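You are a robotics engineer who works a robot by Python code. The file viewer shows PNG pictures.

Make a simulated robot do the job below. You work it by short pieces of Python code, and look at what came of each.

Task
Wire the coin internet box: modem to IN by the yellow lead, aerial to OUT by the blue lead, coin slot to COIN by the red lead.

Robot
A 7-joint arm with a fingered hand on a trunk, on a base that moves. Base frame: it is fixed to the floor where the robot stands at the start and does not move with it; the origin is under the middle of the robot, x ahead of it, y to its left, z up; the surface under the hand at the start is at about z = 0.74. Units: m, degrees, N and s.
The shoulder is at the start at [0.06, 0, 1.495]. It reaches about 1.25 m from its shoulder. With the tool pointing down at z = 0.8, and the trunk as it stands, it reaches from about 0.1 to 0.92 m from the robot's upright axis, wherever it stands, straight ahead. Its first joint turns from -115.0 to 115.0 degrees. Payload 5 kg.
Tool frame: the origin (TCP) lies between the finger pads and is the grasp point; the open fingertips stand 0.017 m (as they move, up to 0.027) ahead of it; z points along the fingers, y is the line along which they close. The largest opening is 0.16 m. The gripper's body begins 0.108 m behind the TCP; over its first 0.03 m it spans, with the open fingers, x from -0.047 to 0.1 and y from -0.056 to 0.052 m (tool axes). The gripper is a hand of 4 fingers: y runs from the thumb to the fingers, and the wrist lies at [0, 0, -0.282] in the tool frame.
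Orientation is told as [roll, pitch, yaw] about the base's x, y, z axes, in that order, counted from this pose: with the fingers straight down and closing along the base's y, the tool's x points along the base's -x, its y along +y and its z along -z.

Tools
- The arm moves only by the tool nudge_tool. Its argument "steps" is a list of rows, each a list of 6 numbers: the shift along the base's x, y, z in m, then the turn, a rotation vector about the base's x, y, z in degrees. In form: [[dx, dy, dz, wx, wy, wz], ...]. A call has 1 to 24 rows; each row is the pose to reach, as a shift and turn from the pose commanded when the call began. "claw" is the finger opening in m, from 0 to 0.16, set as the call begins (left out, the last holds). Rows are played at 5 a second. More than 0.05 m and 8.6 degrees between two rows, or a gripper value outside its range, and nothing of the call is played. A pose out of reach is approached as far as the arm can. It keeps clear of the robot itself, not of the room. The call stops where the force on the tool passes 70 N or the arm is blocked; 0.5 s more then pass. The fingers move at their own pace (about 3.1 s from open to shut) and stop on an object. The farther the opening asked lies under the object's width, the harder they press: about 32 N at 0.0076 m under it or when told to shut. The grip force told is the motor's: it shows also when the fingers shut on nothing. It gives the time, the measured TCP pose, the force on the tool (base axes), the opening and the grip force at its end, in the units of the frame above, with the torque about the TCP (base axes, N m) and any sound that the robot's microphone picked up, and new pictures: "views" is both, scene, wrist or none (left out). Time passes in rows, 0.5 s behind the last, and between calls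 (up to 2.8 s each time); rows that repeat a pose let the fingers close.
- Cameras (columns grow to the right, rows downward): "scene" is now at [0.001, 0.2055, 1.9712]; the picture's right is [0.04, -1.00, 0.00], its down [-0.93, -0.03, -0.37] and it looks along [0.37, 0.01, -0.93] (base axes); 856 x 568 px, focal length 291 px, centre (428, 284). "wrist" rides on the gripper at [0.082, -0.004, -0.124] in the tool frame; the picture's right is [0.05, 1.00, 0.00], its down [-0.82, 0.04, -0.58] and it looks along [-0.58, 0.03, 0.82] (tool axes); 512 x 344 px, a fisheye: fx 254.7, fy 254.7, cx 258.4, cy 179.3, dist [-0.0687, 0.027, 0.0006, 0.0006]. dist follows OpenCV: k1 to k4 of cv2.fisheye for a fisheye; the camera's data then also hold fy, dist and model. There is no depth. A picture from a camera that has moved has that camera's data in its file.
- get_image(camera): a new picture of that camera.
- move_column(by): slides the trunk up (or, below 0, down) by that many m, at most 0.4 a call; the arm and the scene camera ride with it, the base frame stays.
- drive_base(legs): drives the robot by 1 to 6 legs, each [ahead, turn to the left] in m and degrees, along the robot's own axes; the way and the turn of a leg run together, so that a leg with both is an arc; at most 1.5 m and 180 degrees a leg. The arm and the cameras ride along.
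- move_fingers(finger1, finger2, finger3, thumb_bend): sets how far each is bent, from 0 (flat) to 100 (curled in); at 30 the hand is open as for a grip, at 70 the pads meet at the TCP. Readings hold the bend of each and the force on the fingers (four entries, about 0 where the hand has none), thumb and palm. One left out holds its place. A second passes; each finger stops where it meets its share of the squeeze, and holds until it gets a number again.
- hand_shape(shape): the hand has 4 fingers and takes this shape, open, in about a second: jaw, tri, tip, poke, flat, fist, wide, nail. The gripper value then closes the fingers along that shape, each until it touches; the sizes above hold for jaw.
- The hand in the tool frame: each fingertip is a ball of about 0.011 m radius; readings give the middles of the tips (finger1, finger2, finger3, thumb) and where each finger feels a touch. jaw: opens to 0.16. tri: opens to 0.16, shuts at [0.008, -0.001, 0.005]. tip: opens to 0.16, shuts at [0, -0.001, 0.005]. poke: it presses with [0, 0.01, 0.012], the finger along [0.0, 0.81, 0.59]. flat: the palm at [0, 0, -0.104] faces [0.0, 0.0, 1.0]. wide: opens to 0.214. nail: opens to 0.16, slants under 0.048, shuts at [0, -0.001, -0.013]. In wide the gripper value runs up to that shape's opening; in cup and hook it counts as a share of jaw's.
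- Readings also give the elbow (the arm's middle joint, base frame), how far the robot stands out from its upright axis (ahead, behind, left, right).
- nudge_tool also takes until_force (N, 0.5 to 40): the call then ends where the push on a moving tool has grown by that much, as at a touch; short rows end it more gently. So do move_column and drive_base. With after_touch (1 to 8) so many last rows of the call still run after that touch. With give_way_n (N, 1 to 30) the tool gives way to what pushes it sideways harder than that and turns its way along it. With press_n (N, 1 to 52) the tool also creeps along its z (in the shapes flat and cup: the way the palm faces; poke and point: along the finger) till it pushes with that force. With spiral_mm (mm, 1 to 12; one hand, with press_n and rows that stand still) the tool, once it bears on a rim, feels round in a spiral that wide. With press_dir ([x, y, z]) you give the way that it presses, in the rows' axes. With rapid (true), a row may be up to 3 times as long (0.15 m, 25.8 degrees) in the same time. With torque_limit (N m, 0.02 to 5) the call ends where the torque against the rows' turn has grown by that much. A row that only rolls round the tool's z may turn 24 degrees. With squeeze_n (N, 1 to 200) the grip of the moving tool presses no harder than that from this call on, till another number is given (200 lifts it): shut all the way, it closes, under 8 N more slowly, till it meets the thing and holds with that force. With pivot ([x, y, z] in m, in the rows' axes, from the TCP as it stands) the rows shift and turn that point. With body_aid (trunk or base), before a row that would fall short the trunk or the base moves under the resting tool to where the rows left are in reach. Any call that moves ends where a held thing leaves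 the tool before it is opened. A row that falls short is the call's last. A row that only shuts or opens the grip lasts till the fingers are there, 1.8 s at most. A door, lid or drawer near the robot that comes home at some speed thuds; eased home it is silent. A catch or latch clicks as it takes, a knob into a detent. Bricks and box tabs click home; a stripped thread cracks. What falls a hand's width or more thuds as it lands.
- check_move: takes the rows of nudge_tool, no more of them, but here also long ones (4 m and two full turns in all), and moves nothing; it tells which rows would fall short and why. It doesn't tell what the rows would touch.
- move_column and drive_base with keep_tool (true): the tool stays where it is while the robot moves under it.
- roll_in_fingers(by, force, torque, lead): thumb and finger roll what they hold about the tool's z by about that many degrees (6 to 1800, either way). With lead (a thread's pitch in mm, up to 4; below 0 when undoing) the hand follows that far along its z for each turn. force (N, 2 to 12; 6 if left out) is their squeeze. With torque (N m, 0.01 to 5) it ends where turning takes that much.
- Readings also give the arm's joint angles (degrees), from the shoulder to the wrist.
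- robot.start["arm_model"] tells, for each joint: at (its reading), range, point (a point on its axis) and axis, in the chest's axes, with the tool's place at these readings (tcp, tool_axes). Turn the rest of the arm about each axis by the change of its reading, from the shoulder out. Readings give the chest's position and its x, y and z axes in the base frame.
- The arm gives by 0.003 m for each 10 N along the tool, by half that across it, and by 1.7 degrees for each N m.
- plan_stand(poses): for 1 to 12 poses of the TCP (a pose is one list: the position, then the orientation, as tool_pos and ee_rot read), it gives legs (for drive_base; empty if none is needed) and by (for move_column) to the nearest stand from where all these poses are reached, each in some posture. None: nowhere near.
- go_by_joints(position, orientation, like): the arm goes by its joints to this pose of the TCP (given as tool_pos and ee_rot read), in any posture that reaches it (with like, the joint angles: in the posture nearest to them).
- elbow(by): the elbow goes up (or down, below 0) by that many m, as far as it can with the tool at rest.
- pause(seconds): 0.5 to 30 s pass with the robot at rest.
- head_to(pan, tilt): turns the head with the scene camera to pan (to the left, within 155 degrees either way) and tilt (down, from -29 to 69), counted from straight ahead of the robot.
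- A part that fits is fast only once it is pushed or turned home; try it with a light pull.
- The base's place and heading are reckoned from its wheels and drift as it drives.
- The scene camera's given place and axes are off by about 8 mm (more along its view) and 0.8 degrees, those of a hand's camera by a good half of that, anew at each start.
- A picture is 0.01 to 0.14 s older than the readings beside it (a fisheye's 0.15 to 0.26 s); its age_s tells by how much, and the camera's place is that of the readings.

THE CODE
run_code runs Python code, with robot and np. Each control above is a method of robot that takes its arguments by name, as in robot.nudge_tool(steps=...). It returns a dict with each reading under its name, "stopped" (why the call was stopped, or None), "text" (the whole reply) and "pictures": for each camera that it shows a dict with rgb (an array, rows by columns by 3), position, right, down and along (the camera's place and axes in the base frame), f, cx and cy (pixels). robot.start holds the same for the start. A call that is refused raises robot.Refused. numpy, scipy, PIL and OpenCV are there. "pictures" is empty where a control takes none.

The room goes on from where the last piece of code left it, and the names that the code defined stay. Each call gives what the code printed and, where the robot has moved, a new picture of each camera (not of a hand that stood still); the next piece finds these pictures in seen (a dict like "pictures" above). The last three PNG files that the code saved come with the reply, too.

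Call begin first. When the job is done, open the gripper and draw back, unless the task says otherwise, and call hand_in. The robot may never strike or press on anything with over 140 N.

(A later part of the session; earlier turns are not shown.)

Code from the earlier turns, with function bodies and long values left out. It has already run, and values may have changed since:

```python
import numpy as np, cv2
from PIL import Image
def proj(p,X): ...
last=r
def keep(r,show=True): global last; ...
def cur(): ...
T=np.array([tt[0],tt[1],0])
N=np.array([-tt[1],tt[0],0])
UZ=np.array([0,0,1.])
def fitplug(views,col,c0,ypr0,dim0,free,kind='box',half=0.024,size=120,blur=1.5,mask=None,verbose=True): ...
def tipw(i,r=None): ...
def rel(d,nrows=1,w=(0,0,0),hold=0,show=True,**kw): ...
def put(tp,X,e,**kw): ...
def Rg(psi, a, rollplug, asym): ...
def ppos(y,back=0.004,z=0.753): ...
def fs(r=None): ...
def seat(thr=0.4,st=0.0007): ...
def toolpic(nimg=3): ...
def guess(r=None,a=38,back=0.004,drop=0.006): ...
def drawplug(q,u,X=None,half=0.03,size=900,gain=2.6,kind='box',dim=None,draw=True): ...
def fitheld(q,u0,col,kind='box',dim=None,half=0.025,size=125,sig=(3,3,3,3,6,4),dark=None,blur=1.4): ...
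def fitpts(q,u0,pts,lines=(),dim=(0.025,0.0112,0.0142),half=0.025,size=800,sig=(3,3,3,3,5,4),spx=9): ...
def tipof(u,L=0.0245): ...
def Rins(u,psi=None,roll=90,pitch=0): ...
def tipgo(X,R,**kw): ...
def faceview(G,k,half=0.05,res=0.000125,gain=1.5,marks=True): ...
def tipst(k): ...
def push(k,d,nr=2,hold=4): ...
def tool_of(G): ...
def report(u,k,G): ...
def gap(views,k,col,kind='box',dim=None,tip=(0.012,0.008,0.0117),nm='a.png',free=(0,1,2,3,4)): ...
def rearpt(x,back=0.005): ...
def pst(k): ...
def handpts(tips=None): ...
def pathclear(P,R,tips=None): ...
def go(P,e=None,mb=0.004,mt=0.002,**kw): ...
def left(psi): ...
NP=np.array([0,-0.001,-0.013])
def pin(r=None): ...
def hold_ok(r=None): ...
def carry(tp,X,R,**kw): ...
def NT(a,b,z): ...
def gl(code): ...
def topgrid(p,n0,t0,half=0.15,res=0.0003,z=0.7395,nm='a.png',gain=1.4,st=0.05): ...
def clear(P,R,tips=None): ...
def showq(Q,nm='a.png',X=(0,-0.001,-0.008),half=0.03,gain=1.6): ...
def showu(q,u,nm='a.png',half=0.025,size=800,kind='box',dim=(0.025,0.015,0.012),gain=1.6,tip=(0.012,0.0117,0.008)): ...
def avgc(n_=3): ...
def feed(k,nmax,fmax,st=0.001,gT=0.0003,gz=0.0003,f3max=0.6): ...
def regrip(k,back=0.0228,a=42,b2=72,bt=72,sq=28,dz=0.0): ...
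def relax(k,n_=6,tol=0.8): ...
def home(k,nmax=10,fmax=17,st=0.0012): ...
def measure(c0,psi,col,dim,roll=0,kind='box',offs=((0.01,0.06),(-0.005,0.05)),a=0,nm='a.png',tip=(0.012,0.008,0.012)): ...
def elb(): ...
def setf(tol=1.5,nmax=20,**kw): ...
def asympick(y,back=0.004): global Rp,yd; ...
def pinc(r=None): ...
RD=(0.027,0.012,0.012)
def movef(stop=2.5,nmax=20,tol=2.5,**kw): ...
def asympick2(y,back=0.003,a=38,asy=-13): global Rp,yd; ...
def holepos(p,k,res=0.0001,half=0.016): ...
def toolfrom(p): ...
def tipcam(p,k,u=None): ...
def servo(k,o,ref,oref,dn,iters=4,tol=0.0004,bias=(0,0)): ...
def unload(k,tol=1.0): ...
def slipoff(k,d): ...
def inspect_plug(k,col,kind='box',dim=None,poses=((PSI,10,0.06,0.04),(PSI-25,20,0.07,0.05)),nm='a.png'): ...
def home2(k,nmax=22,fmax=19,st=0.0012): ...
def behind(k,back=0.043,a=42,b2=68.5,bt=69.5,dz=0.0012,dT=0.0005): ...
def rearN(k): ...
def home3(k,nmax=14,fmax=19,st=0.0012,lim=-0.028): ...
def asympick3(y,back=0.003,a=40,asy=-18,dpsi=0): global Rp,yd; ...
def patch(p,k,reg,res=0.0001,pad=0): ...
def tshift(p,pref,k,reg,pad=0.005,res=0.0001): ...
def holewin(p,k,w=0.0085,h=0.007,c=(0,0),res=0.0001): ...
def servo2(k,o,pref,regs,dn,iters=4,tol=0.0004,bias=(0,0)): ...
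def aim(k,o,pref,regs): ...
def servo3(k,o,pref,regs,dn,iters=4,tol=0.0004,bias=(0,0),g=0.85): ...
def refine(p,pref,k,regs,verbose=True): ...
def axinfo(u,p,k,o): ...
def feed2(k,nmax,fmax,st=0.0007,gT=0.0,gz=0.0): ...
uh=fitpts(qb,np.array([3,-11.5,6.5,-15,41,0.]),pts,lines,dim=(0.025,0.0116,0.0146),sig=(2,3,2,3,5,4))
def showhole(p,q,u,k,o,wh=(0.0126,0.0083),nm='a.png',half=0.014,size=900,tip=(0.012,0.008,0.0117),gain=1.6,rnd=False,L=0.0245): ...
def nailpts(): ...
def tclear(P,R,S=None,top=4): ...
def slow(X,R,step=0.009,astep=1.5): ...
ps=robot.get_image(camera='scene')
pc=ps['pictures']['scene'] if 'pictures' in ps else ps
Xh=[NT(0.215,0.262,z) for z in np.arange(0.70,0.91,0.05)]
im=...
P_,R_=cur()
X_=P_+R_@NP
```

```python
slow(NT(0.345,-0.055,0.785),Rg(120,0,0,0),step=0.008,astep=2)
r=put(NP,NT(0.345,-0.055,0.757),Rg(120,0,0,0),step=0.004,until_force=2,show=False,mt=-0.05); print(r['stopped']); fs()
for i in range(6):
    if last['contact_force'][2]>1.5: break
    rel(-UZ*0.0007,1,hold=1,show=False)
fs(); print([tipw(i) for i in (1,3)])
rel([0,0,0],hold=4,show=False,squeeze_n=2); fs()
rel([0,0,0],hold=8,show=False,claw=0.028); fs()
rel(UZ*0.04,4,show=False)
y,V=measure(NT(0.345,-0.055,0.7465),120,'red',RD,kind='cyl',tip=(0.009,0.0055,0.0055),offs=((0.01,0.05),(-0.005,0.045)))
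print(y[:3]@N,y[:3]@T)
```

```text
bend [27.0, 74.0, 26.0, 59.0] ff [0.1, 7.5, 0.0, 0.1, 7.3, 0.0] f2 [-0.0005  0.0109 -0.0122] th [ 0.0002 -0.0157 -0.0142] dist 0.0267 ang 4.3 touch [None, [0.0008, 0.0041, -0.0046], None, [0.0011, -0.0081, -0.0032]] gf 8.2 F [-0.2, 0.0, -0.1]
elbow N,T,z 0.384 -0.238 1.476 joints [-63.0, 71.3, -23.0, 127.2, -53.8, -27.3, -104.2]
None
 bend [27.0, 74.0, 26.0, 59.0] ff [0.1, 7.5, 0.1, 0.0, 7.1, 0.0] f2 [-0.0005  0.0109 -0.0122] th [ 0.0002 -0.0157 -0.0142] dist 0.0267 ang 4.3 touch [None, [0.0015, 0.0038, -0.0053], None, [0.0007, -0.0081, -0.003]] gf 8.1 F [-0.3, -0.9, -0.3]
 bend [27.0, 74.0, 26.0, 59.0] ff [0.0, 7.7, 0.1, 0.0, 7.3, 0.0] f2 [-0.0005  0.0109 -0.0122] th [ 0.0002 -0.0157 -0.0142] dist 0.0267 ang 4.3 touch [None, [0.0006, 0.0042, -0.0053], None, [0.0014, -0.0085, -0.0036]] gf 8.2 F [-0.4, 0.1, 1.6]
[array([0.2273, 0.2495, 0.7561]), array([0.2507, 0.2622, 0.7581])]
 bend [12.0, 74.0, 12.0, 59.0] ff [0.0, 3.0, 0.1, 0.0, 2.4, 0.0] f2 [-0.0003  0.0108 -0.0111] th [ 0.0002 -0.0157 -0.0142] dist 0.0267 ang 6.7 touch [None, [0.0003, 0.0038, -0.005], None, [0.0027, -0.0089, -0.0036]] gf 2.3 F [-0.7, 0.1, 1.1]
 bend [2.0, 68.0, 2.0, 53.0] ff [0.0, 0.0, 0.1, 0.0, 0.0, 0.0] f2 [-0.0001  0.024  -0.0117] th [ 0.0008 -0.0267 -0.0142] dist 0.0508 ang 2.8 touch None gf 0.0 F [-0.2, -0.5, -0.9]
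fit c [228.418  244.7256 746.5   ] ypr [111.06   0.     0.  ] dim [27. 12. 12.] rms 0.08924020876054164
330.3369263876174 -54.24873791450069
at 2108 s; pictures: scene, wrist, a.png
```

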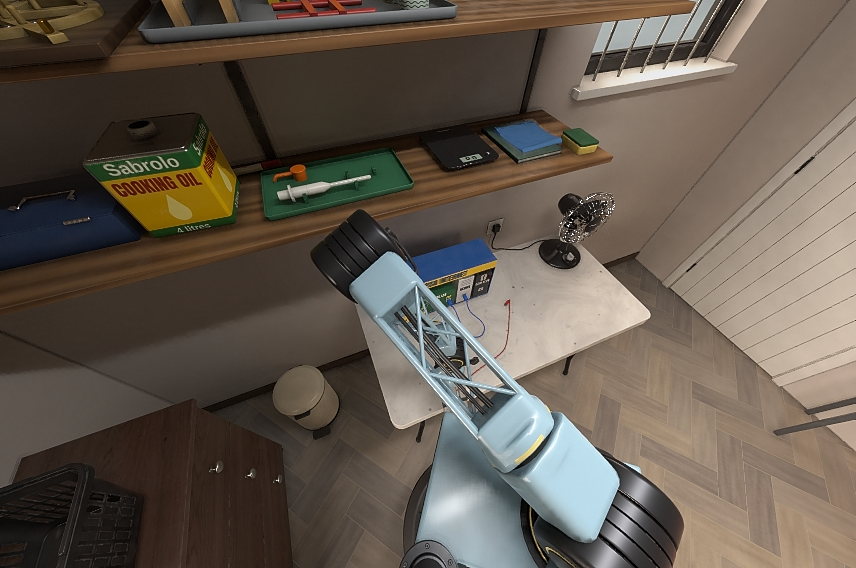

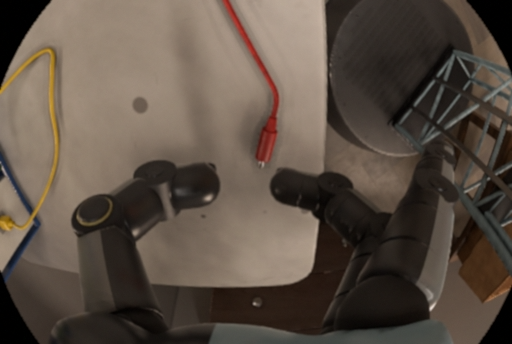

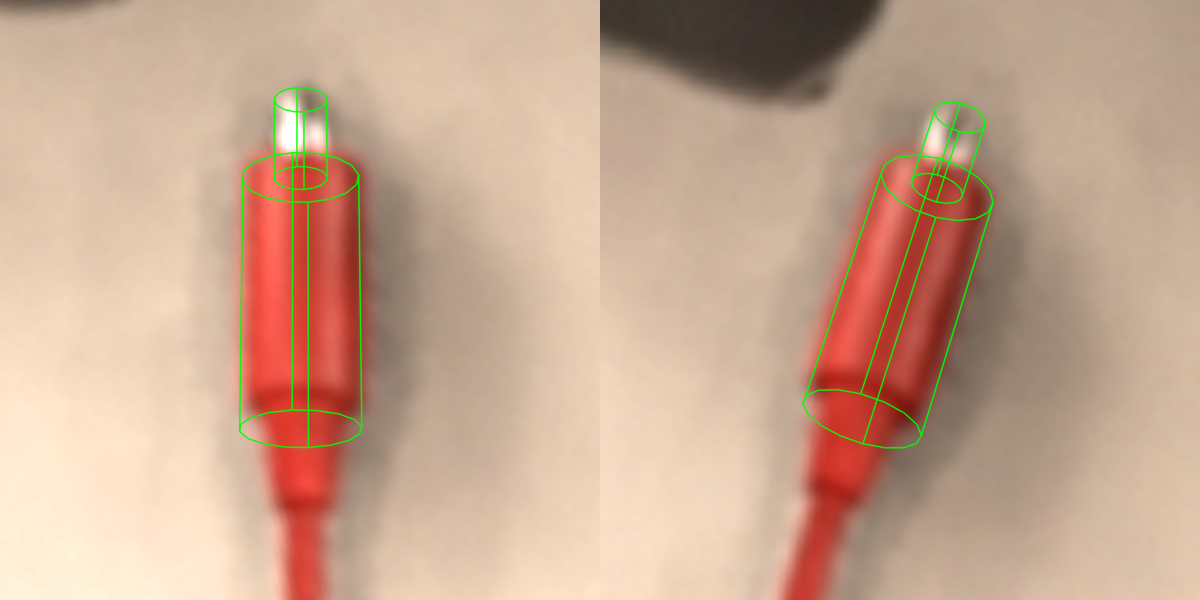

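```python
RD=(0.025,0.012,0.012); RT=(0.009,0.0055,0.0055)
y=fitplug(V,'red',y[:3]/1000,[y[3],0,0],RD,[0,1,3],kind='cyl')
Rp=Rg(y[3],45,0,0); X=ppos(y,0.006,z=0.755)
put(NP,X+UZ*0.035,Rp,show=False,claw=0.022,mt=-0.05); rel([0,0,0],hold=5,show=False); fs(); elb()
print(tclear(X-Rp@NP,Rp))
r=put(NP,X+UZ*0.005,Rp,step=0.006,until_force=2.5,show=False,mt=-0.05); print(r['stopped']); fs()
seat()
q1=toolpic(2); showq([q1],X=NP,half=0.04,nm='b.png')
```

```text
fit c [228.0874 245.6495 746.5   ] ypr [111.1438   0.       0.    ] dim [25. 12. 12.] rms 0.12367061010693221
 bend [1.0, 70.0, 1.0, 55.0] ff [0.1, 0.0, 0.1, 0.2, 0.1, 0.0] f2 [-0.0005  0.0221 -0.0121] th [-0.0001 -0.024  -0.0141] dist 0.0461 ang 2.5 touch None gf 0.1 F [0.0, 0.2, 0.0]
elbow N,T,z 0.432 0.02 1.4 joints [-31.3, 80.0, -18.4, 122.9, -74.3, -67.4, -112.0]
[('dip2', 2.1), ('thd', 2.7), ('th', 3.2), ('f2', 3.3)]
None
 bend [1.0, 70.0, 1.0, 55.0] ff [0.1, 0.0, 0.0, 0.0, 0.0, 0.0] f2 [-0.0005  0.0221 -0.0121] th [-0.0001 -0.024  -0.0141] dist 0.0461 ang 2.5 touch None gf 0.0 F [-0.3, -0.5, 0.5]
 bend [1.0, 70.0, 1.0, 55.0] ff [0.0, 0.1, 0.0, 0.1, 2.9, 0.1] f2 [-0.0005  0.0221 -0.0121] th [-0.0001 -0.024  -0.0141] dist 0.0461 ang 2.5 touch [None, None, None, [0.0085, -0.0159, -0.0022]] gf 0.0 F [-0.4, 0.3, 2.6]
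  balls [array([0.2068, 0.234 , 0.7514]), array([0.2504, 0.2491, 0.7527])]
at 2117 s; pictures: scene, wrist, b.png
```

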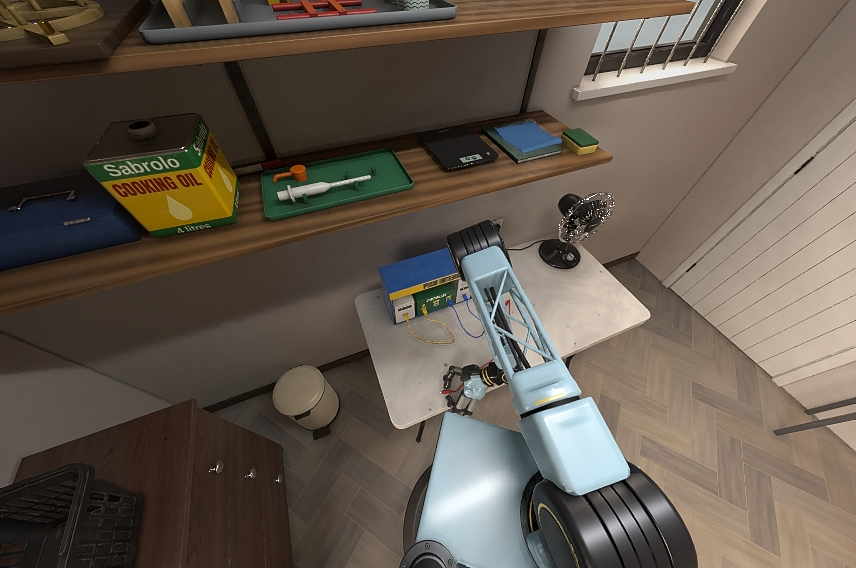

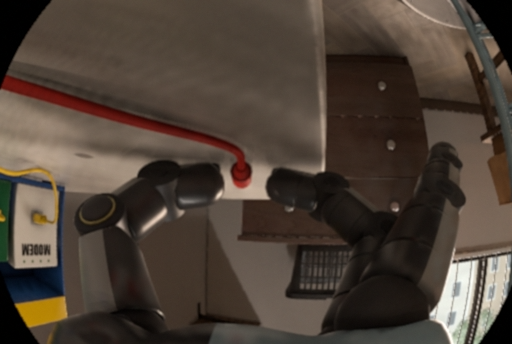

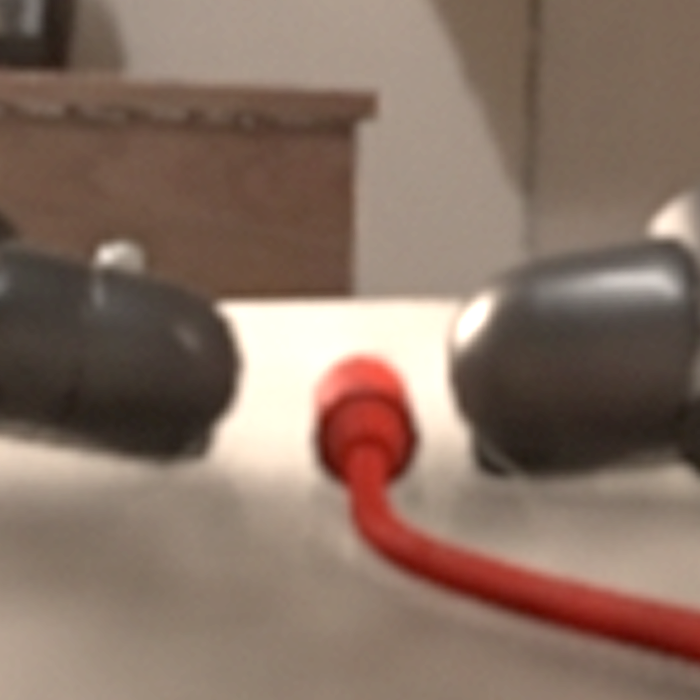

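```python
import inspect
r=robot.pause(seconds=0.5); keep(r,False); print(r['text'])
a=robot.get_image(camera='wrist')['pictures']['wrist']; b=robot.get_image(camera='scene')['pictures']['scene']
Image.fromarray(a['rgb']).resize((1024,688),Image.LANCZOS).save('a.png'); Image.fromarray(b['rgb']).resize((1712,1136),Image.LANCZOS).save('b.png')
print(y,uh)
```

```text
t: 2118.0
tool_pos: [0.2254, 0.2498, 0.7433]
ee_rot: [-0.3, -45.2, 111.5]
contact_force: [-0.4, 0.6, 3.5]
mean force: [-0.27, 0.58, 2.54]
moment: [0.02, -0.04, 0.0]
grip_width: 0.0232
gripper_force: 0.1
shape: nail
bend: [1.0, 70.0, 1.0, 55.0]
finger forces: [0.1, 0.0, 0.0, 0.0, 2.7, 0.0]
fingertips: [[0.0296, 0.125, -0.0155], [-0.0005, 0.0221, -0.0121], [-0.0297, 0.1249, -0.0146], [-0.0001, -0.024, -0.0141]]
touch: [-, -, -, [0.0086, -0.016, -0.001]]
joint angles: [-30.6, 84.1, -17.3, 119.2, -73.0, -66.9, -112.8]
elbow: [0.359, 0.2447, 1.3647]
trunk travel left (down, up): [-0.708, 0.282]
robot x, y, heading: [-0.1352, 0.002, -0.2]
stands out: [0.585, 0.31, 0.35, 0.35]
chest position: [-0.1403, -0.0002, 1.3541]
chest axes: [[1.0, -0.0014, 0.0], [0.0014, 1.0, -0.0002], [0.0, 0.0002, 1.0]]
head pan, tilt: [15.1, 52.0]
[228.0874 245.6495 746.5    111.1438   0.       0.      25.      12.      12.    ] [  4.5621 -11.7735   6.6181 -14.6364  42.9649  -1.5259]
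at 2118 s; pictures: scene, wrist, a.png, b.png
```

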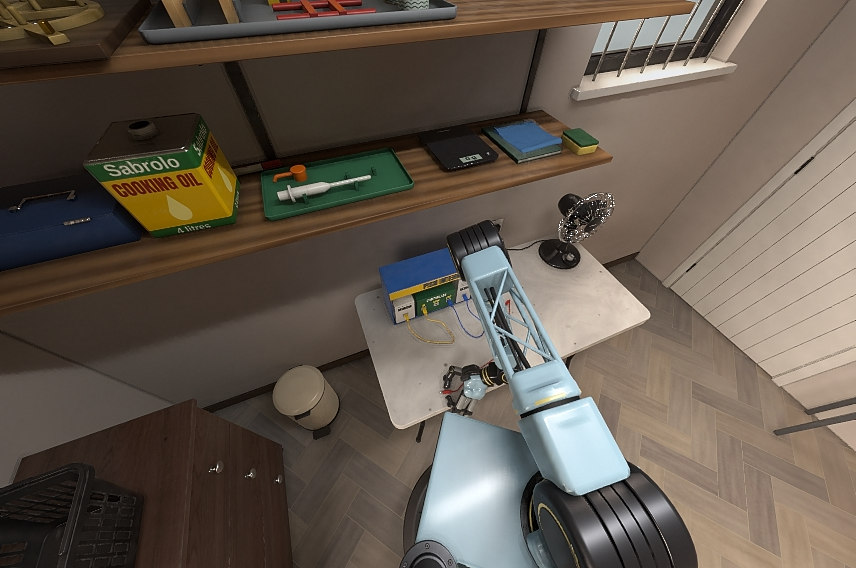

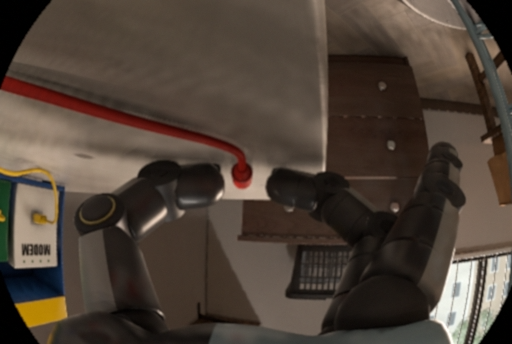

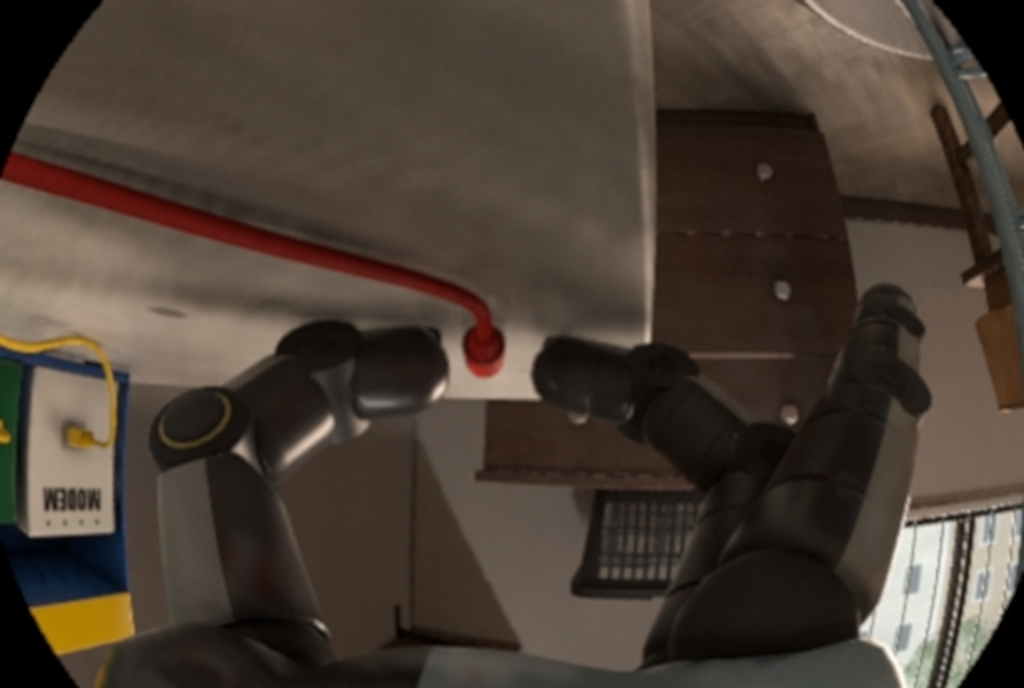

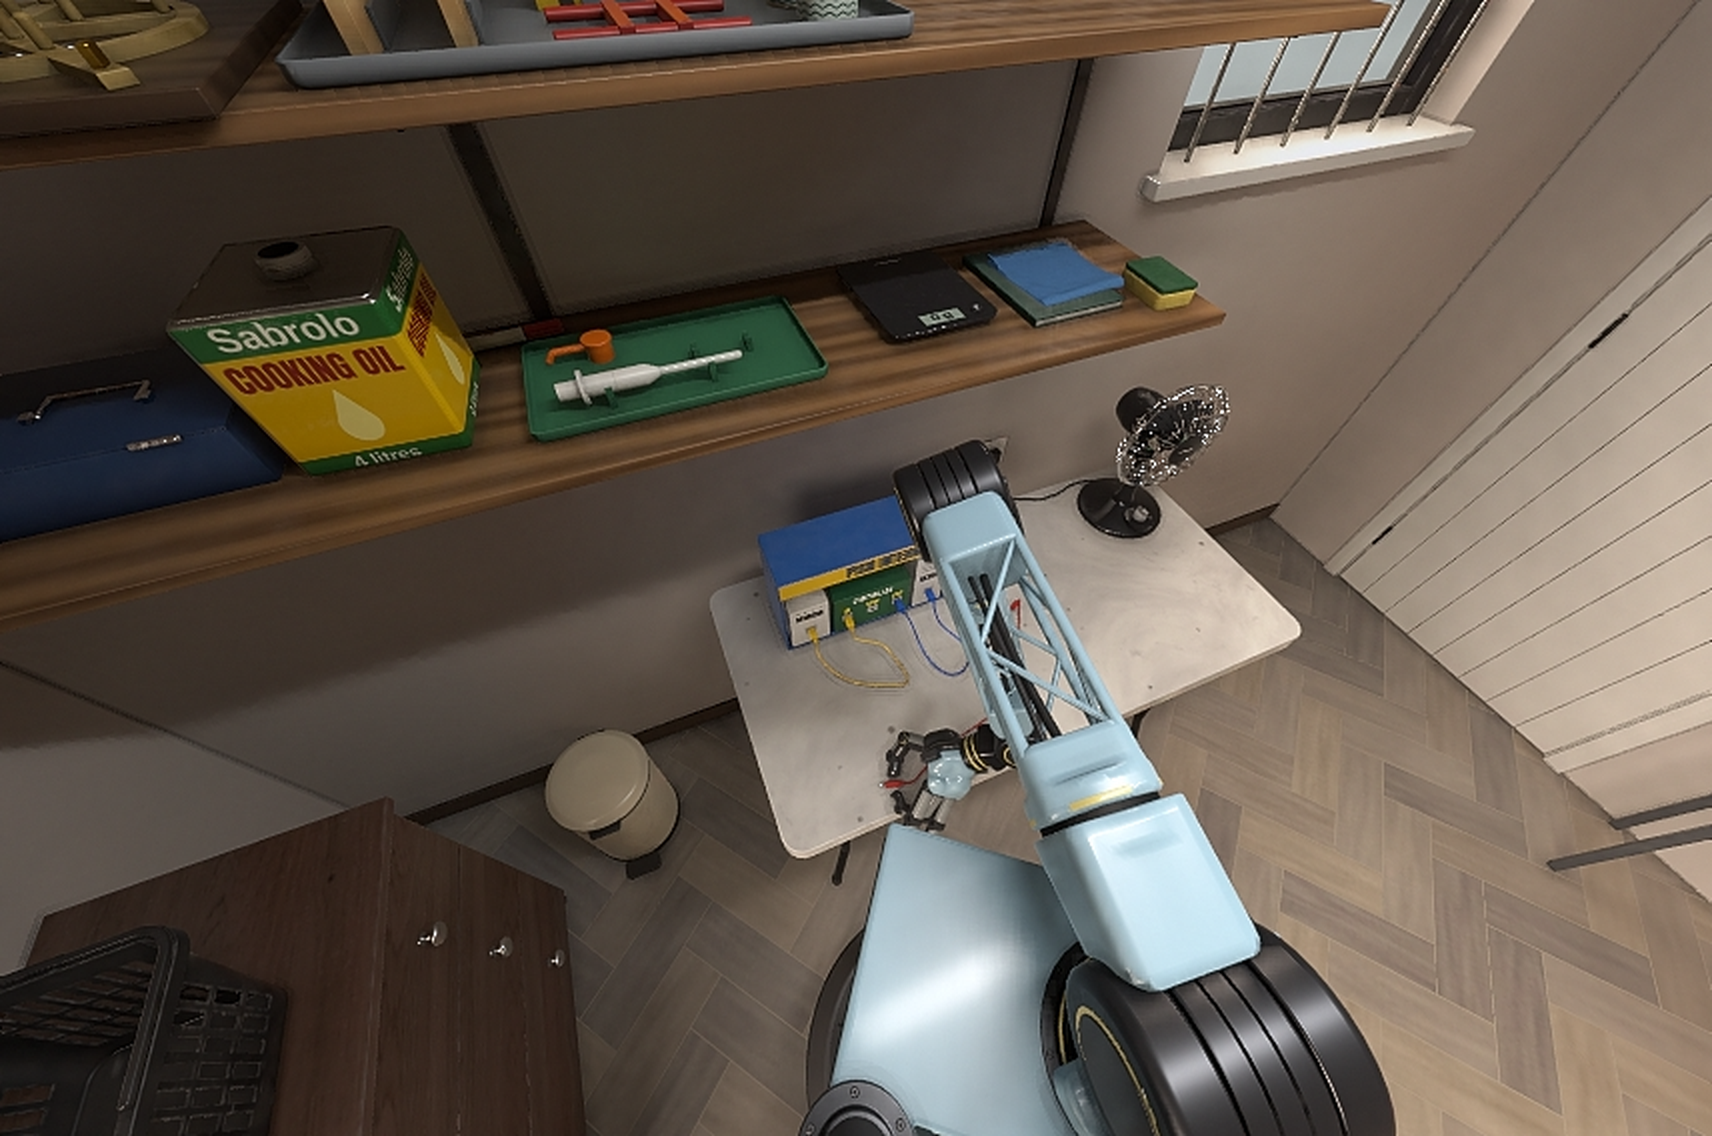

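```python
Q=[toolpic(2)]
r=robot.nudge_tool(steps=[[0,0,0,0,0,0]]*8,claw=0,squeeze_n=5,press_n=3,press_dir=[0,0,-1]); keep(r,False); print(r['stopped']); fs(); print(last['tool_pos'],last['grip_width'],[tipw(i) for i in range(4)])
Q.append(toolpic(2)); showq(Q)
```

```text
None
 bend [21.0, 74.0, 15.0, 58.0] ff [0.0, 4.6, 0.1, 0.1, 6.4, 0.1] f2 [ 0.0001  0.0122 -0.0126] th [ 0.0006 -0.0174 -0.0149] dist 0.0297 ang 4.4 touch [None, [0.0021, 0.0042, -0.0079], None, [0.0056, -0.0083, -0.0073]] gf 5.6 F [-0.1, 1.3, 3.6]
[0.2258, 0.2496, 0.743] 0.0061 [array([0.1381, 0.1937, 0.7202]), array([0.2177, 0.2368, 0.7518]), array([0.118 , 0.2298, 0.7648]), array([0.246 , 0.2457, 0.7531])]
at 2121 s; pictures: scene, wrist, a.png
```

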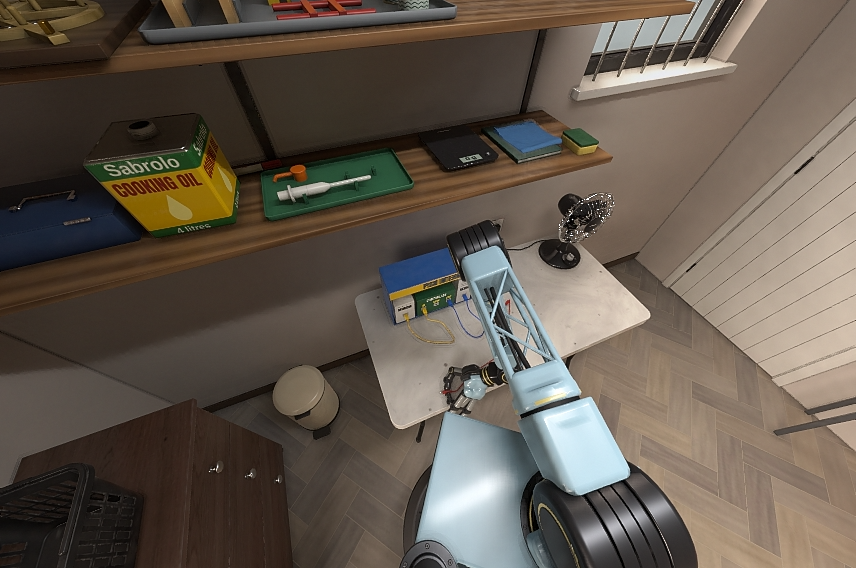

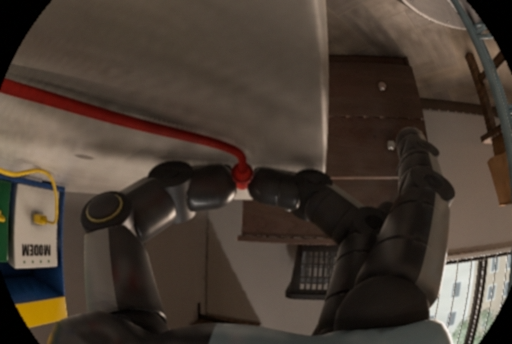

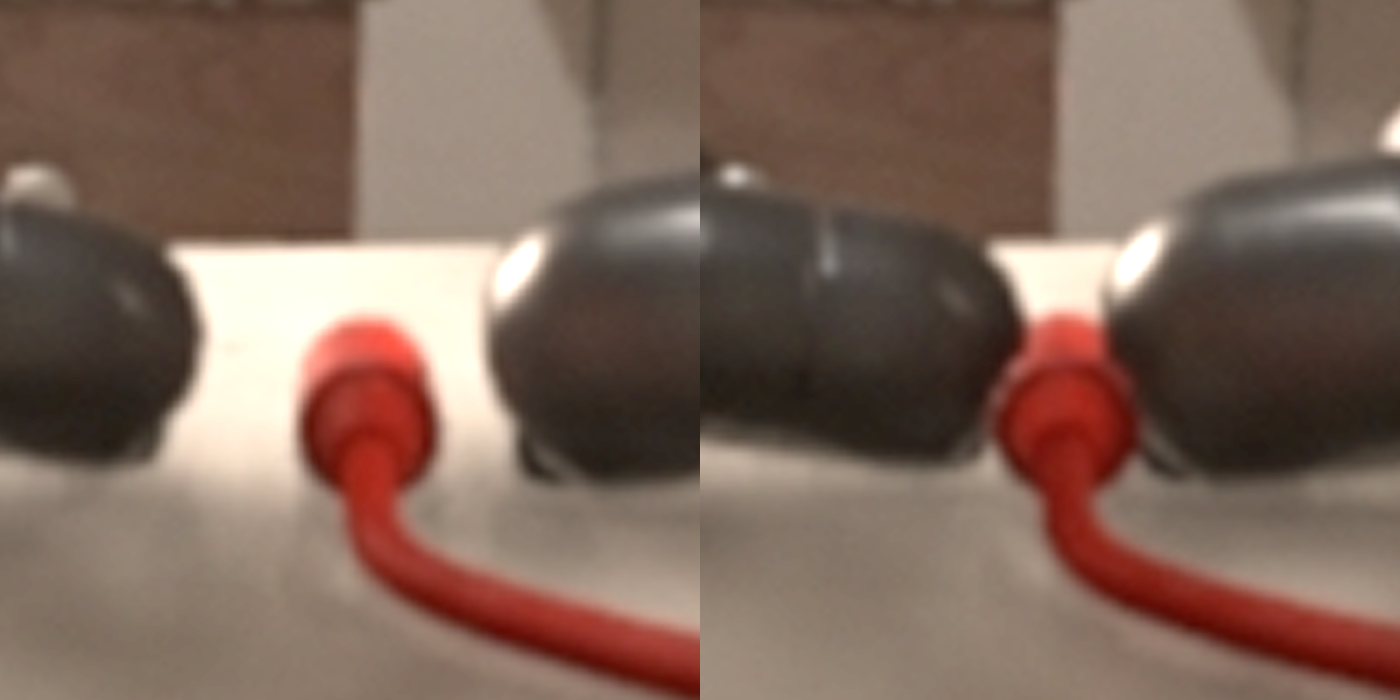

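```python
Q=[toolpic(2)]
for i in range(5):
    r=rel([0,0,0.0012],1,hold=1,show=False); fs()
    if not hold_ok(): break
Q.append(toolpic(2)); showq(Q); print([tipw(i) for i in range(4)])
```

```text
bend [18.0, 74.0, 12.0, 59.0] ff [0.0, 2.8, 0.0, 0.0, 3.5, 0.1] f2 [ 0.0001  0.0122 -0.0126] th [ 0.0009 -0.016  -0.0141] dist 0.0283 ang 3.0 touch [None, [0.0018, 0.003, -0.0084], None, [0.0056, -0.0082, -0.0078]] gf 2.9 F [-0.7, 0.0, 2.3]
 bend [15.0, 74.0, 11.0, 59.0] ff [0.0, 2.4, 0.1, 0.0, 2.4, 0.0] f2 [ 0.0008  0.0113 -0.0124] th [ 0.0009 -0.016  -0.0141] dist 0.0274 ang 3.6 touch [None, [0.0017, 0.0034, -0.0069], None, [0.0027, -0.0082, -0.0063]] gf 2.6 F [-0.3, -0.2, 0.4]
 bend [15.0, 74.0, 10.0, 59.0] ff [0.0, 2.3, 0.0, 0.1, 2.4, 0.0] f2 [ 0.0008  0.0113 -0.0124] th [ 0.0009 -0.016  -0.0141] dist 0.0274 ang 3.6 touch [None, [0.0032, 0.0042, -0.0047], None, [0.003, -0.0087, -0.0062]] gf 2.6 F [0.1, 0.4, 0.3]
 bend [15.0, 74.0, 10.0, 59.0] ff [0.0, 2.3, 0.0, 0.1, 2.3, 0.0] f2 [ 0.0008  0.0113 -0.0124] th [ 0.0009 -0.016  -0.0141] dist 0.0274 ang 3.6 touch [None, [0.0028, 0.0044, -0.004], None, [0.0024, -0.0078, -0.0048]] gf 2.7 F [0.1, 0.3, -0.4]
 bend [15.0, 74.0, 10.0, 59.0] ff [0.1, 2.2, 0.1, 0.0, 2.1, 0.0] f2 [ 0.0008  0.0113 -0.0124] th [ 0.0009 -0.016  -0.0141] dist 0.0274 ang 3.6 touch [None, [0.0032, 0.0042, -0.0035], None, [0.0028, -0.0076, -0.004]] gf 3.0 F [0.2, 0.2, 0.1]
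[array([0.1328, 0.1866, 0.7292]), array([0.2195, 0.236 , 0.756 ]), array([0.1143, 0.2231, 0.7728]), array([0.2454, 0.2448, 0.7571])]
at 2124 s; pictures: scene, wrist, a.png
```

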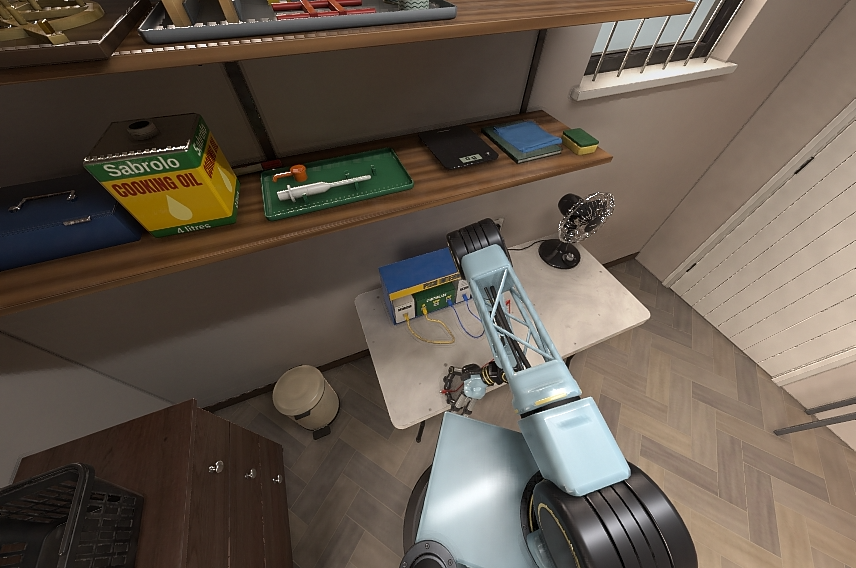

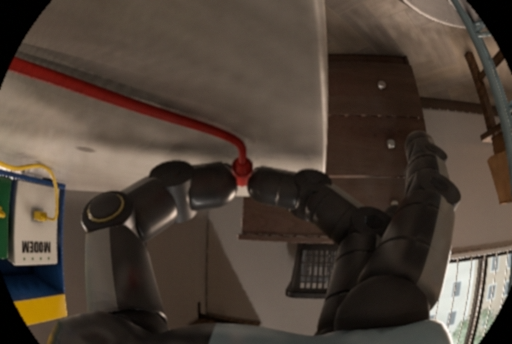

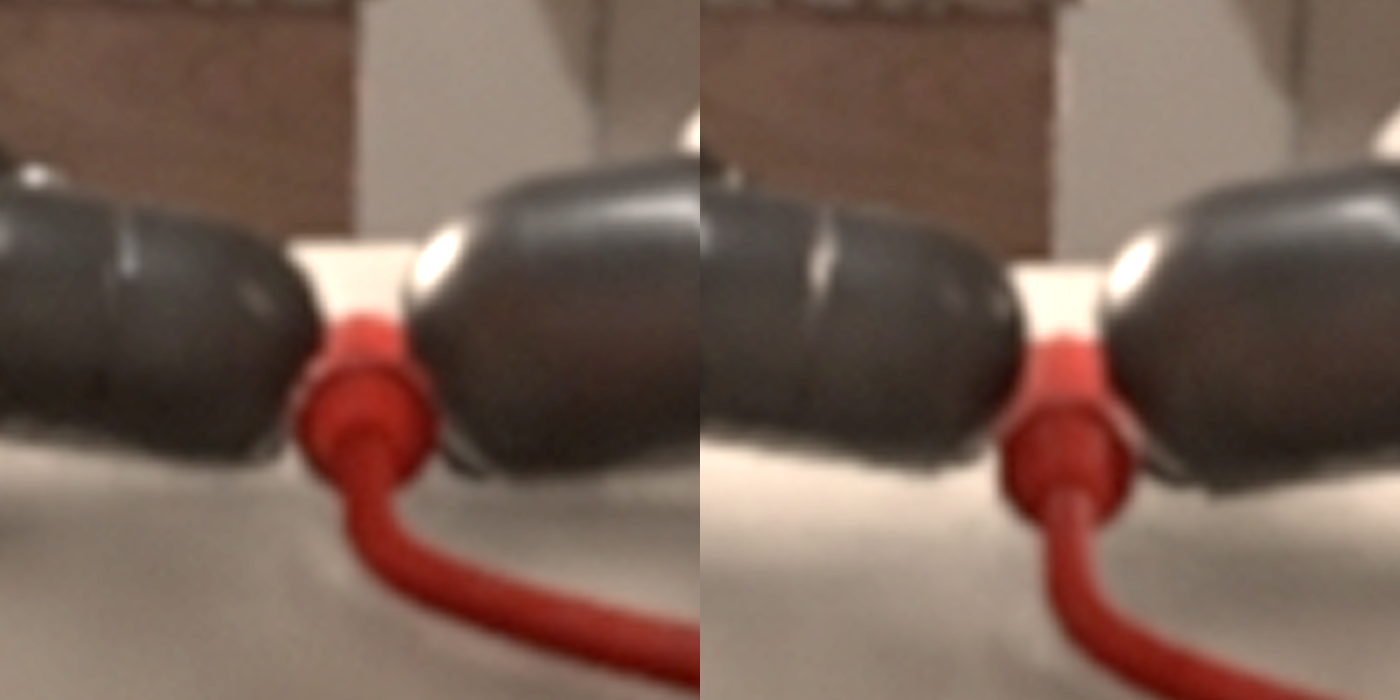

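```python
Q=[toolpic(2)]
for i in range(4):
    r=rel([0,0,0.0012],1,hold=1,show=False); fs()
    if not hold_ok(): break
Q.append(toolpic(2)); showq(Q); print([tipw(i) for i in range(4)])
```

```text
bend [15.0, 74.0, 10.0, 59.0] ff [0.0, 2.1, 0.1, 0.0, 2.1, 0.1] f2 [ 0.0008  0.0113 -0.0124] th [ 0.0009 -0.016  -0.0141] dist 0.0274 ang 3.6 touch [None, [0.002, 0.0046, -0.0019], None, [0.0016, -0.0084, -0.003]] gf 2.9 F [0.7, -0.1, 1.2]
 bend [15.0, 74.0, 10.0, 59.0] ff [0.0, 2.1, 0.1, 0.0, 2.1, 0.0] f2 [ 0.0008  0.0113 -0.0124] th [ 0.0009 -0.016  -0.0141] dist 0.0274 ang 3.6 touch [None, [0.0019, 0.0043, -0.0014], None, [0.0023, -0.0079, -0.0037]] gf 3.3 F [0.7, -0.8, -0.9]
 bend [15.0, 74.0, 10.0, 59.0] ff [0.0, 2.2, 0.1, 0.1, 2.1, 0.0] f2 [ 0.0008  0.0113 -0.0124] th [ 0.0009 -0.016  -0.0141] dist 0.0274 ang 3.6 touch [None, [0.0026, 0.003, -0.002], None, [0.0023, -0.0086, -0.0017]] gf 3.3 F [-0.5, 1.2, -0.8]
 bend [15.0, 74.0, 10.0, 59.0] ff [0.0, 2.1, 0.0, 0.1, 2.1, 0.0] f2 [ 0.0008  0.0113 -0.0124] th [ 0.0009 -0.016  -0.0141] dist 0.0274 ang 3.6 touch [None, [0.0033, 0.0036, -0.0026], None, [0.0025, -0.0082, -0.0013]] gf 3.2 F [-0.2, -0.5, -0.5]
[array([0.131 , 0.1862, 0.7336]), array([0.2179, 0.2352, 0.7607]), array([0.1127, 0.2227, 0.7774]), array([0.2438, 0.2438, 0.7619])]
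at 2126 s; pictures: scene, wrist, a.png
```

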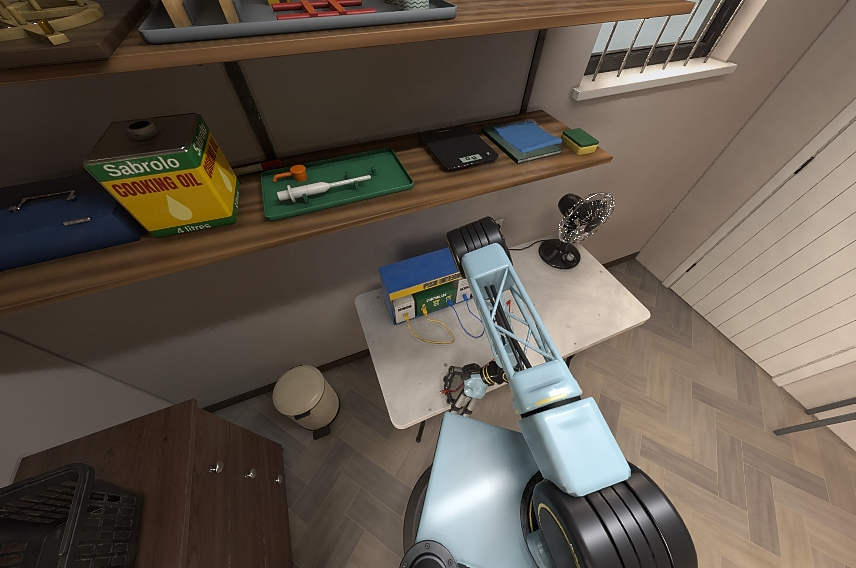

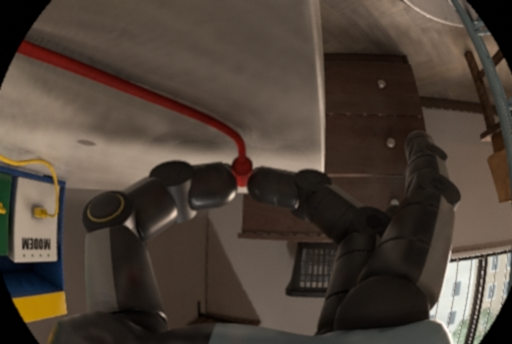

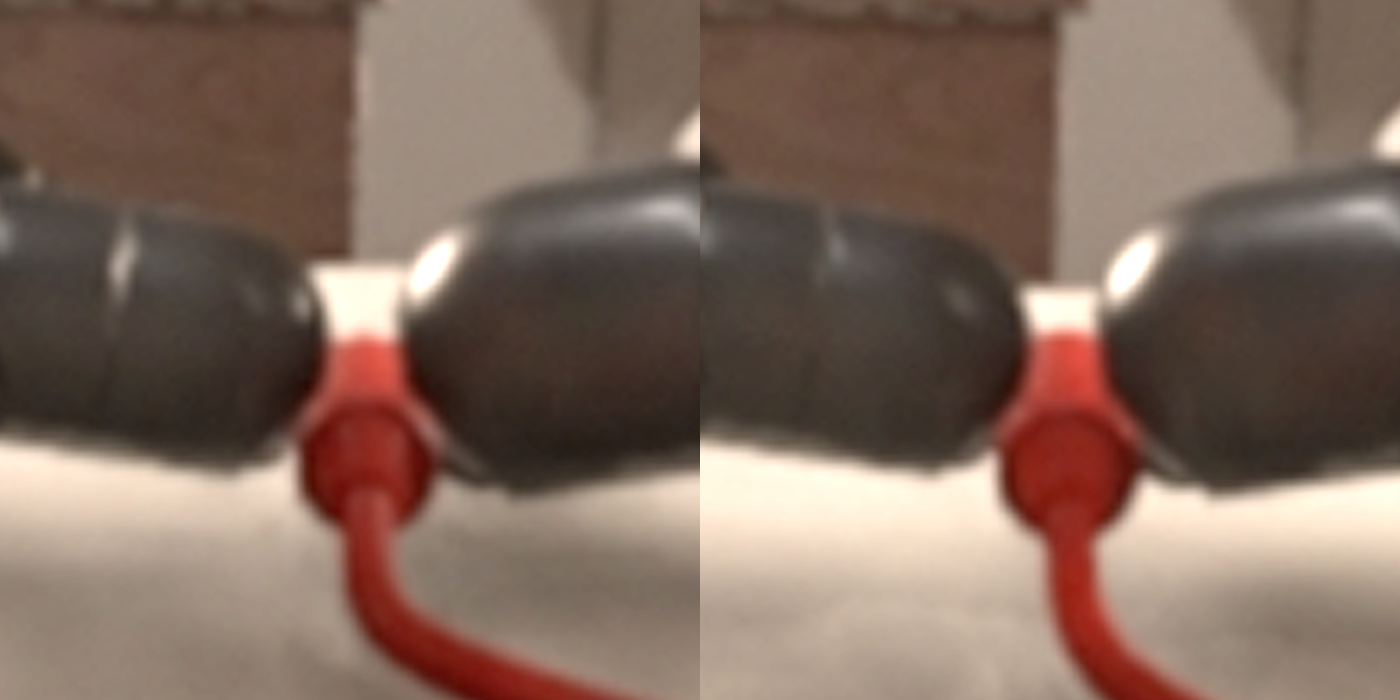

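```python
Q=[toolpic(2)]
for sq in (6.5,8):
    r=rel([0,0,0],1,hold=4,show=False,squeeze_n=sq); fs(); Q.append(toolpic(2))
showq(Q)
```

```text
bend [15.0, 74.0, 10.0, 59.0] ff [0.0, 2.0, 0.0, 0.1, 2.2, 0.0] f2 [ 0.0008  0.0113 -0.0124] th [ 0.0009 -0.016  -0.0141] dist 0.0274 ang 3.6 touch [None, [0.0028, 0.0035, -0.0021], None, [0.0023, -0.0075, -0.0026]] gf 3.4 F [0.0, -0.4, -0.2]
 bend [16.0, 74.0, 12.0, 59.0] ff [0.0, 2.7, 0.0, 0.2, 2.8, 0.1] f2 [ 0.      0.0104 -0.0112] th [ 0.0001 -0.0162 -0.014 ] dist 0.0267 ang 6.0 touch [None, [0.0028, 0.004, -0.0026], None, [0.002, -0.0075, -0.0025]] gf 2.8 F [0.1, -0.1, 0.6]
at 2129 s; pictures: scene, wrist, a.png
```

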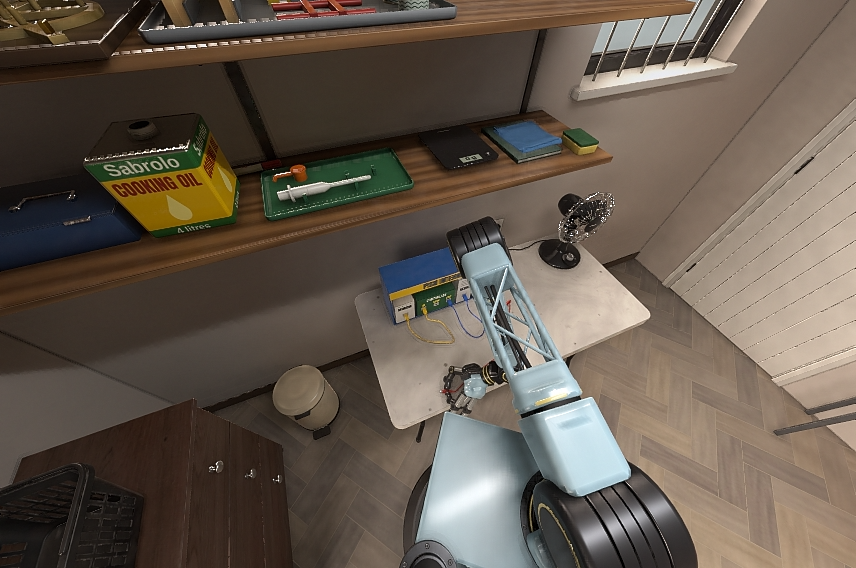

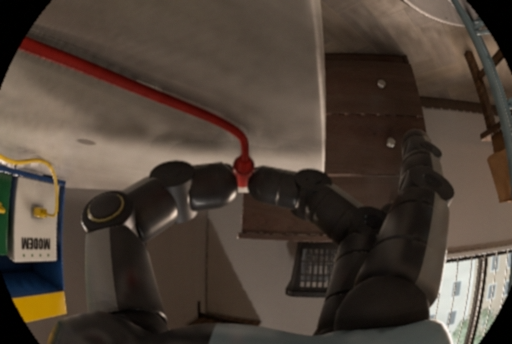

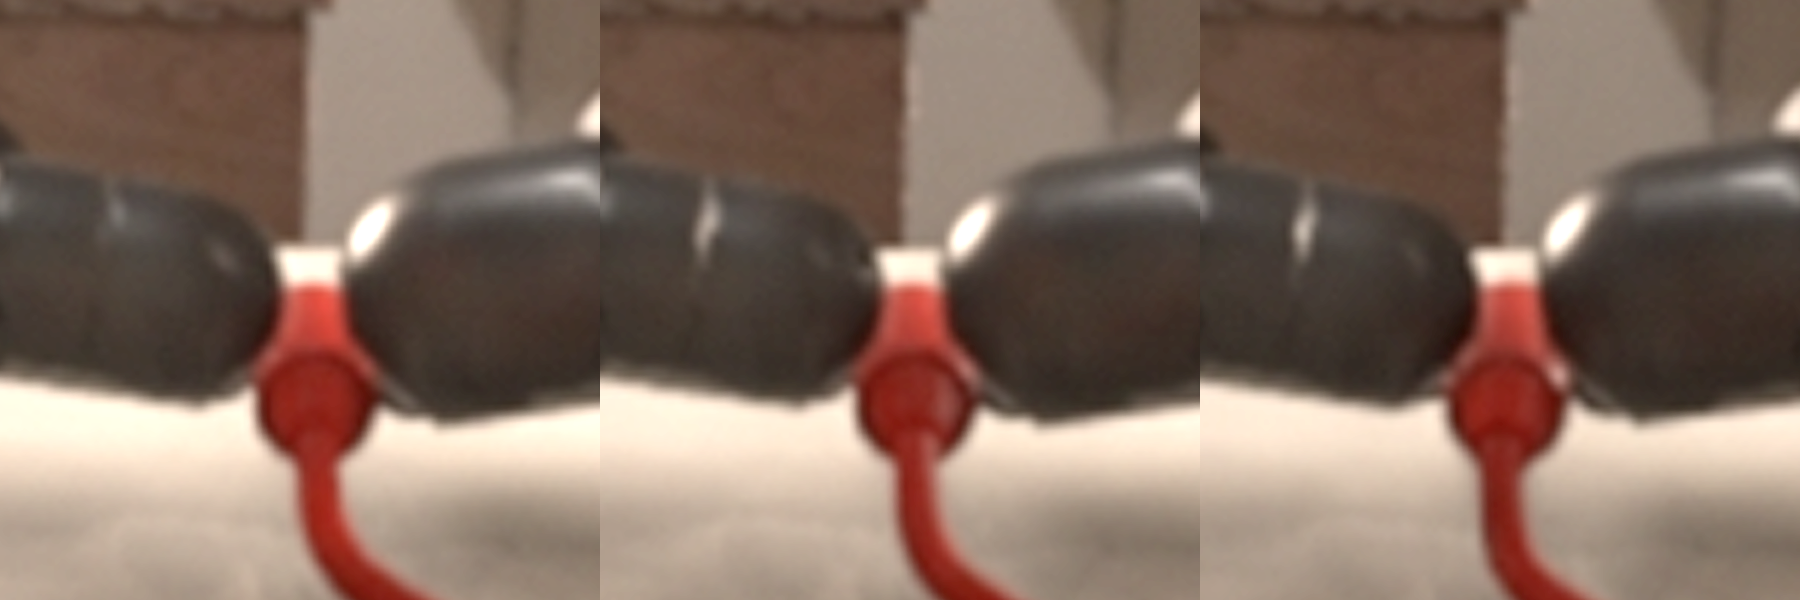

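```python
Q=[]
for sq in (10,12,14):
    r=rel([0,0,0],1,hold=6,show=False,squeeze_n=sq); fs(); Q.append(toolpic(2))
    if not hold_ok() or min(last['finger forces'][1],last['finger forces'][4])>5: break
showq(Q)
```

```text
bend [20.0, 74.0, 20.0, 59.0] ff [0.0, 4.0, 0.1, 0.0, 4.0, 0.0] f2 [ 0.      0.0104 -0.0112] th [ 0.0001 -0.0162 -0.014 ] dist 0.0267 ang 6.0 touch [None, [0.0032, 0.0042, -0.0023], None, [0.0018, -0.0088, -0.0011]] gf 4.2 F [-0.3, 0.3, 0.1]
 bend [24.0, 74.0, 23.0, 59.0] ff [0.0, 4.8, 0.0, 0.0, 4.8, 0.0] f2 [ 0.      0.0104 -0.0112] th [ 0.0001 -0.0162 -0.014 ] dist 0.0267 ang 6.0 touch [None, [0.0027, 0.0032, -0.002], None, [0.0027, -0.0079, -0.0016]] gf 5.4 F [0.1, -0.1, 0.1]
 bend [26.0, 74.0, 26.0, 59.0] ff [0.0, 5.4, 0.0, 0.0, 5.3, 0.0] f2 [ 0.      0.0104 -0.0112] th [ 0.0001 -0.0162 -0.014 ] dist 0.0267 ang 6.0 touch [None, [0.0033, 0.0034, -0.0019], None, [0.002, -0.0076, -0.002]] gf 6.4 F [0.2, 0.4, -0.9]
at 2133 s; pictures: scene, wrist, a.png
```

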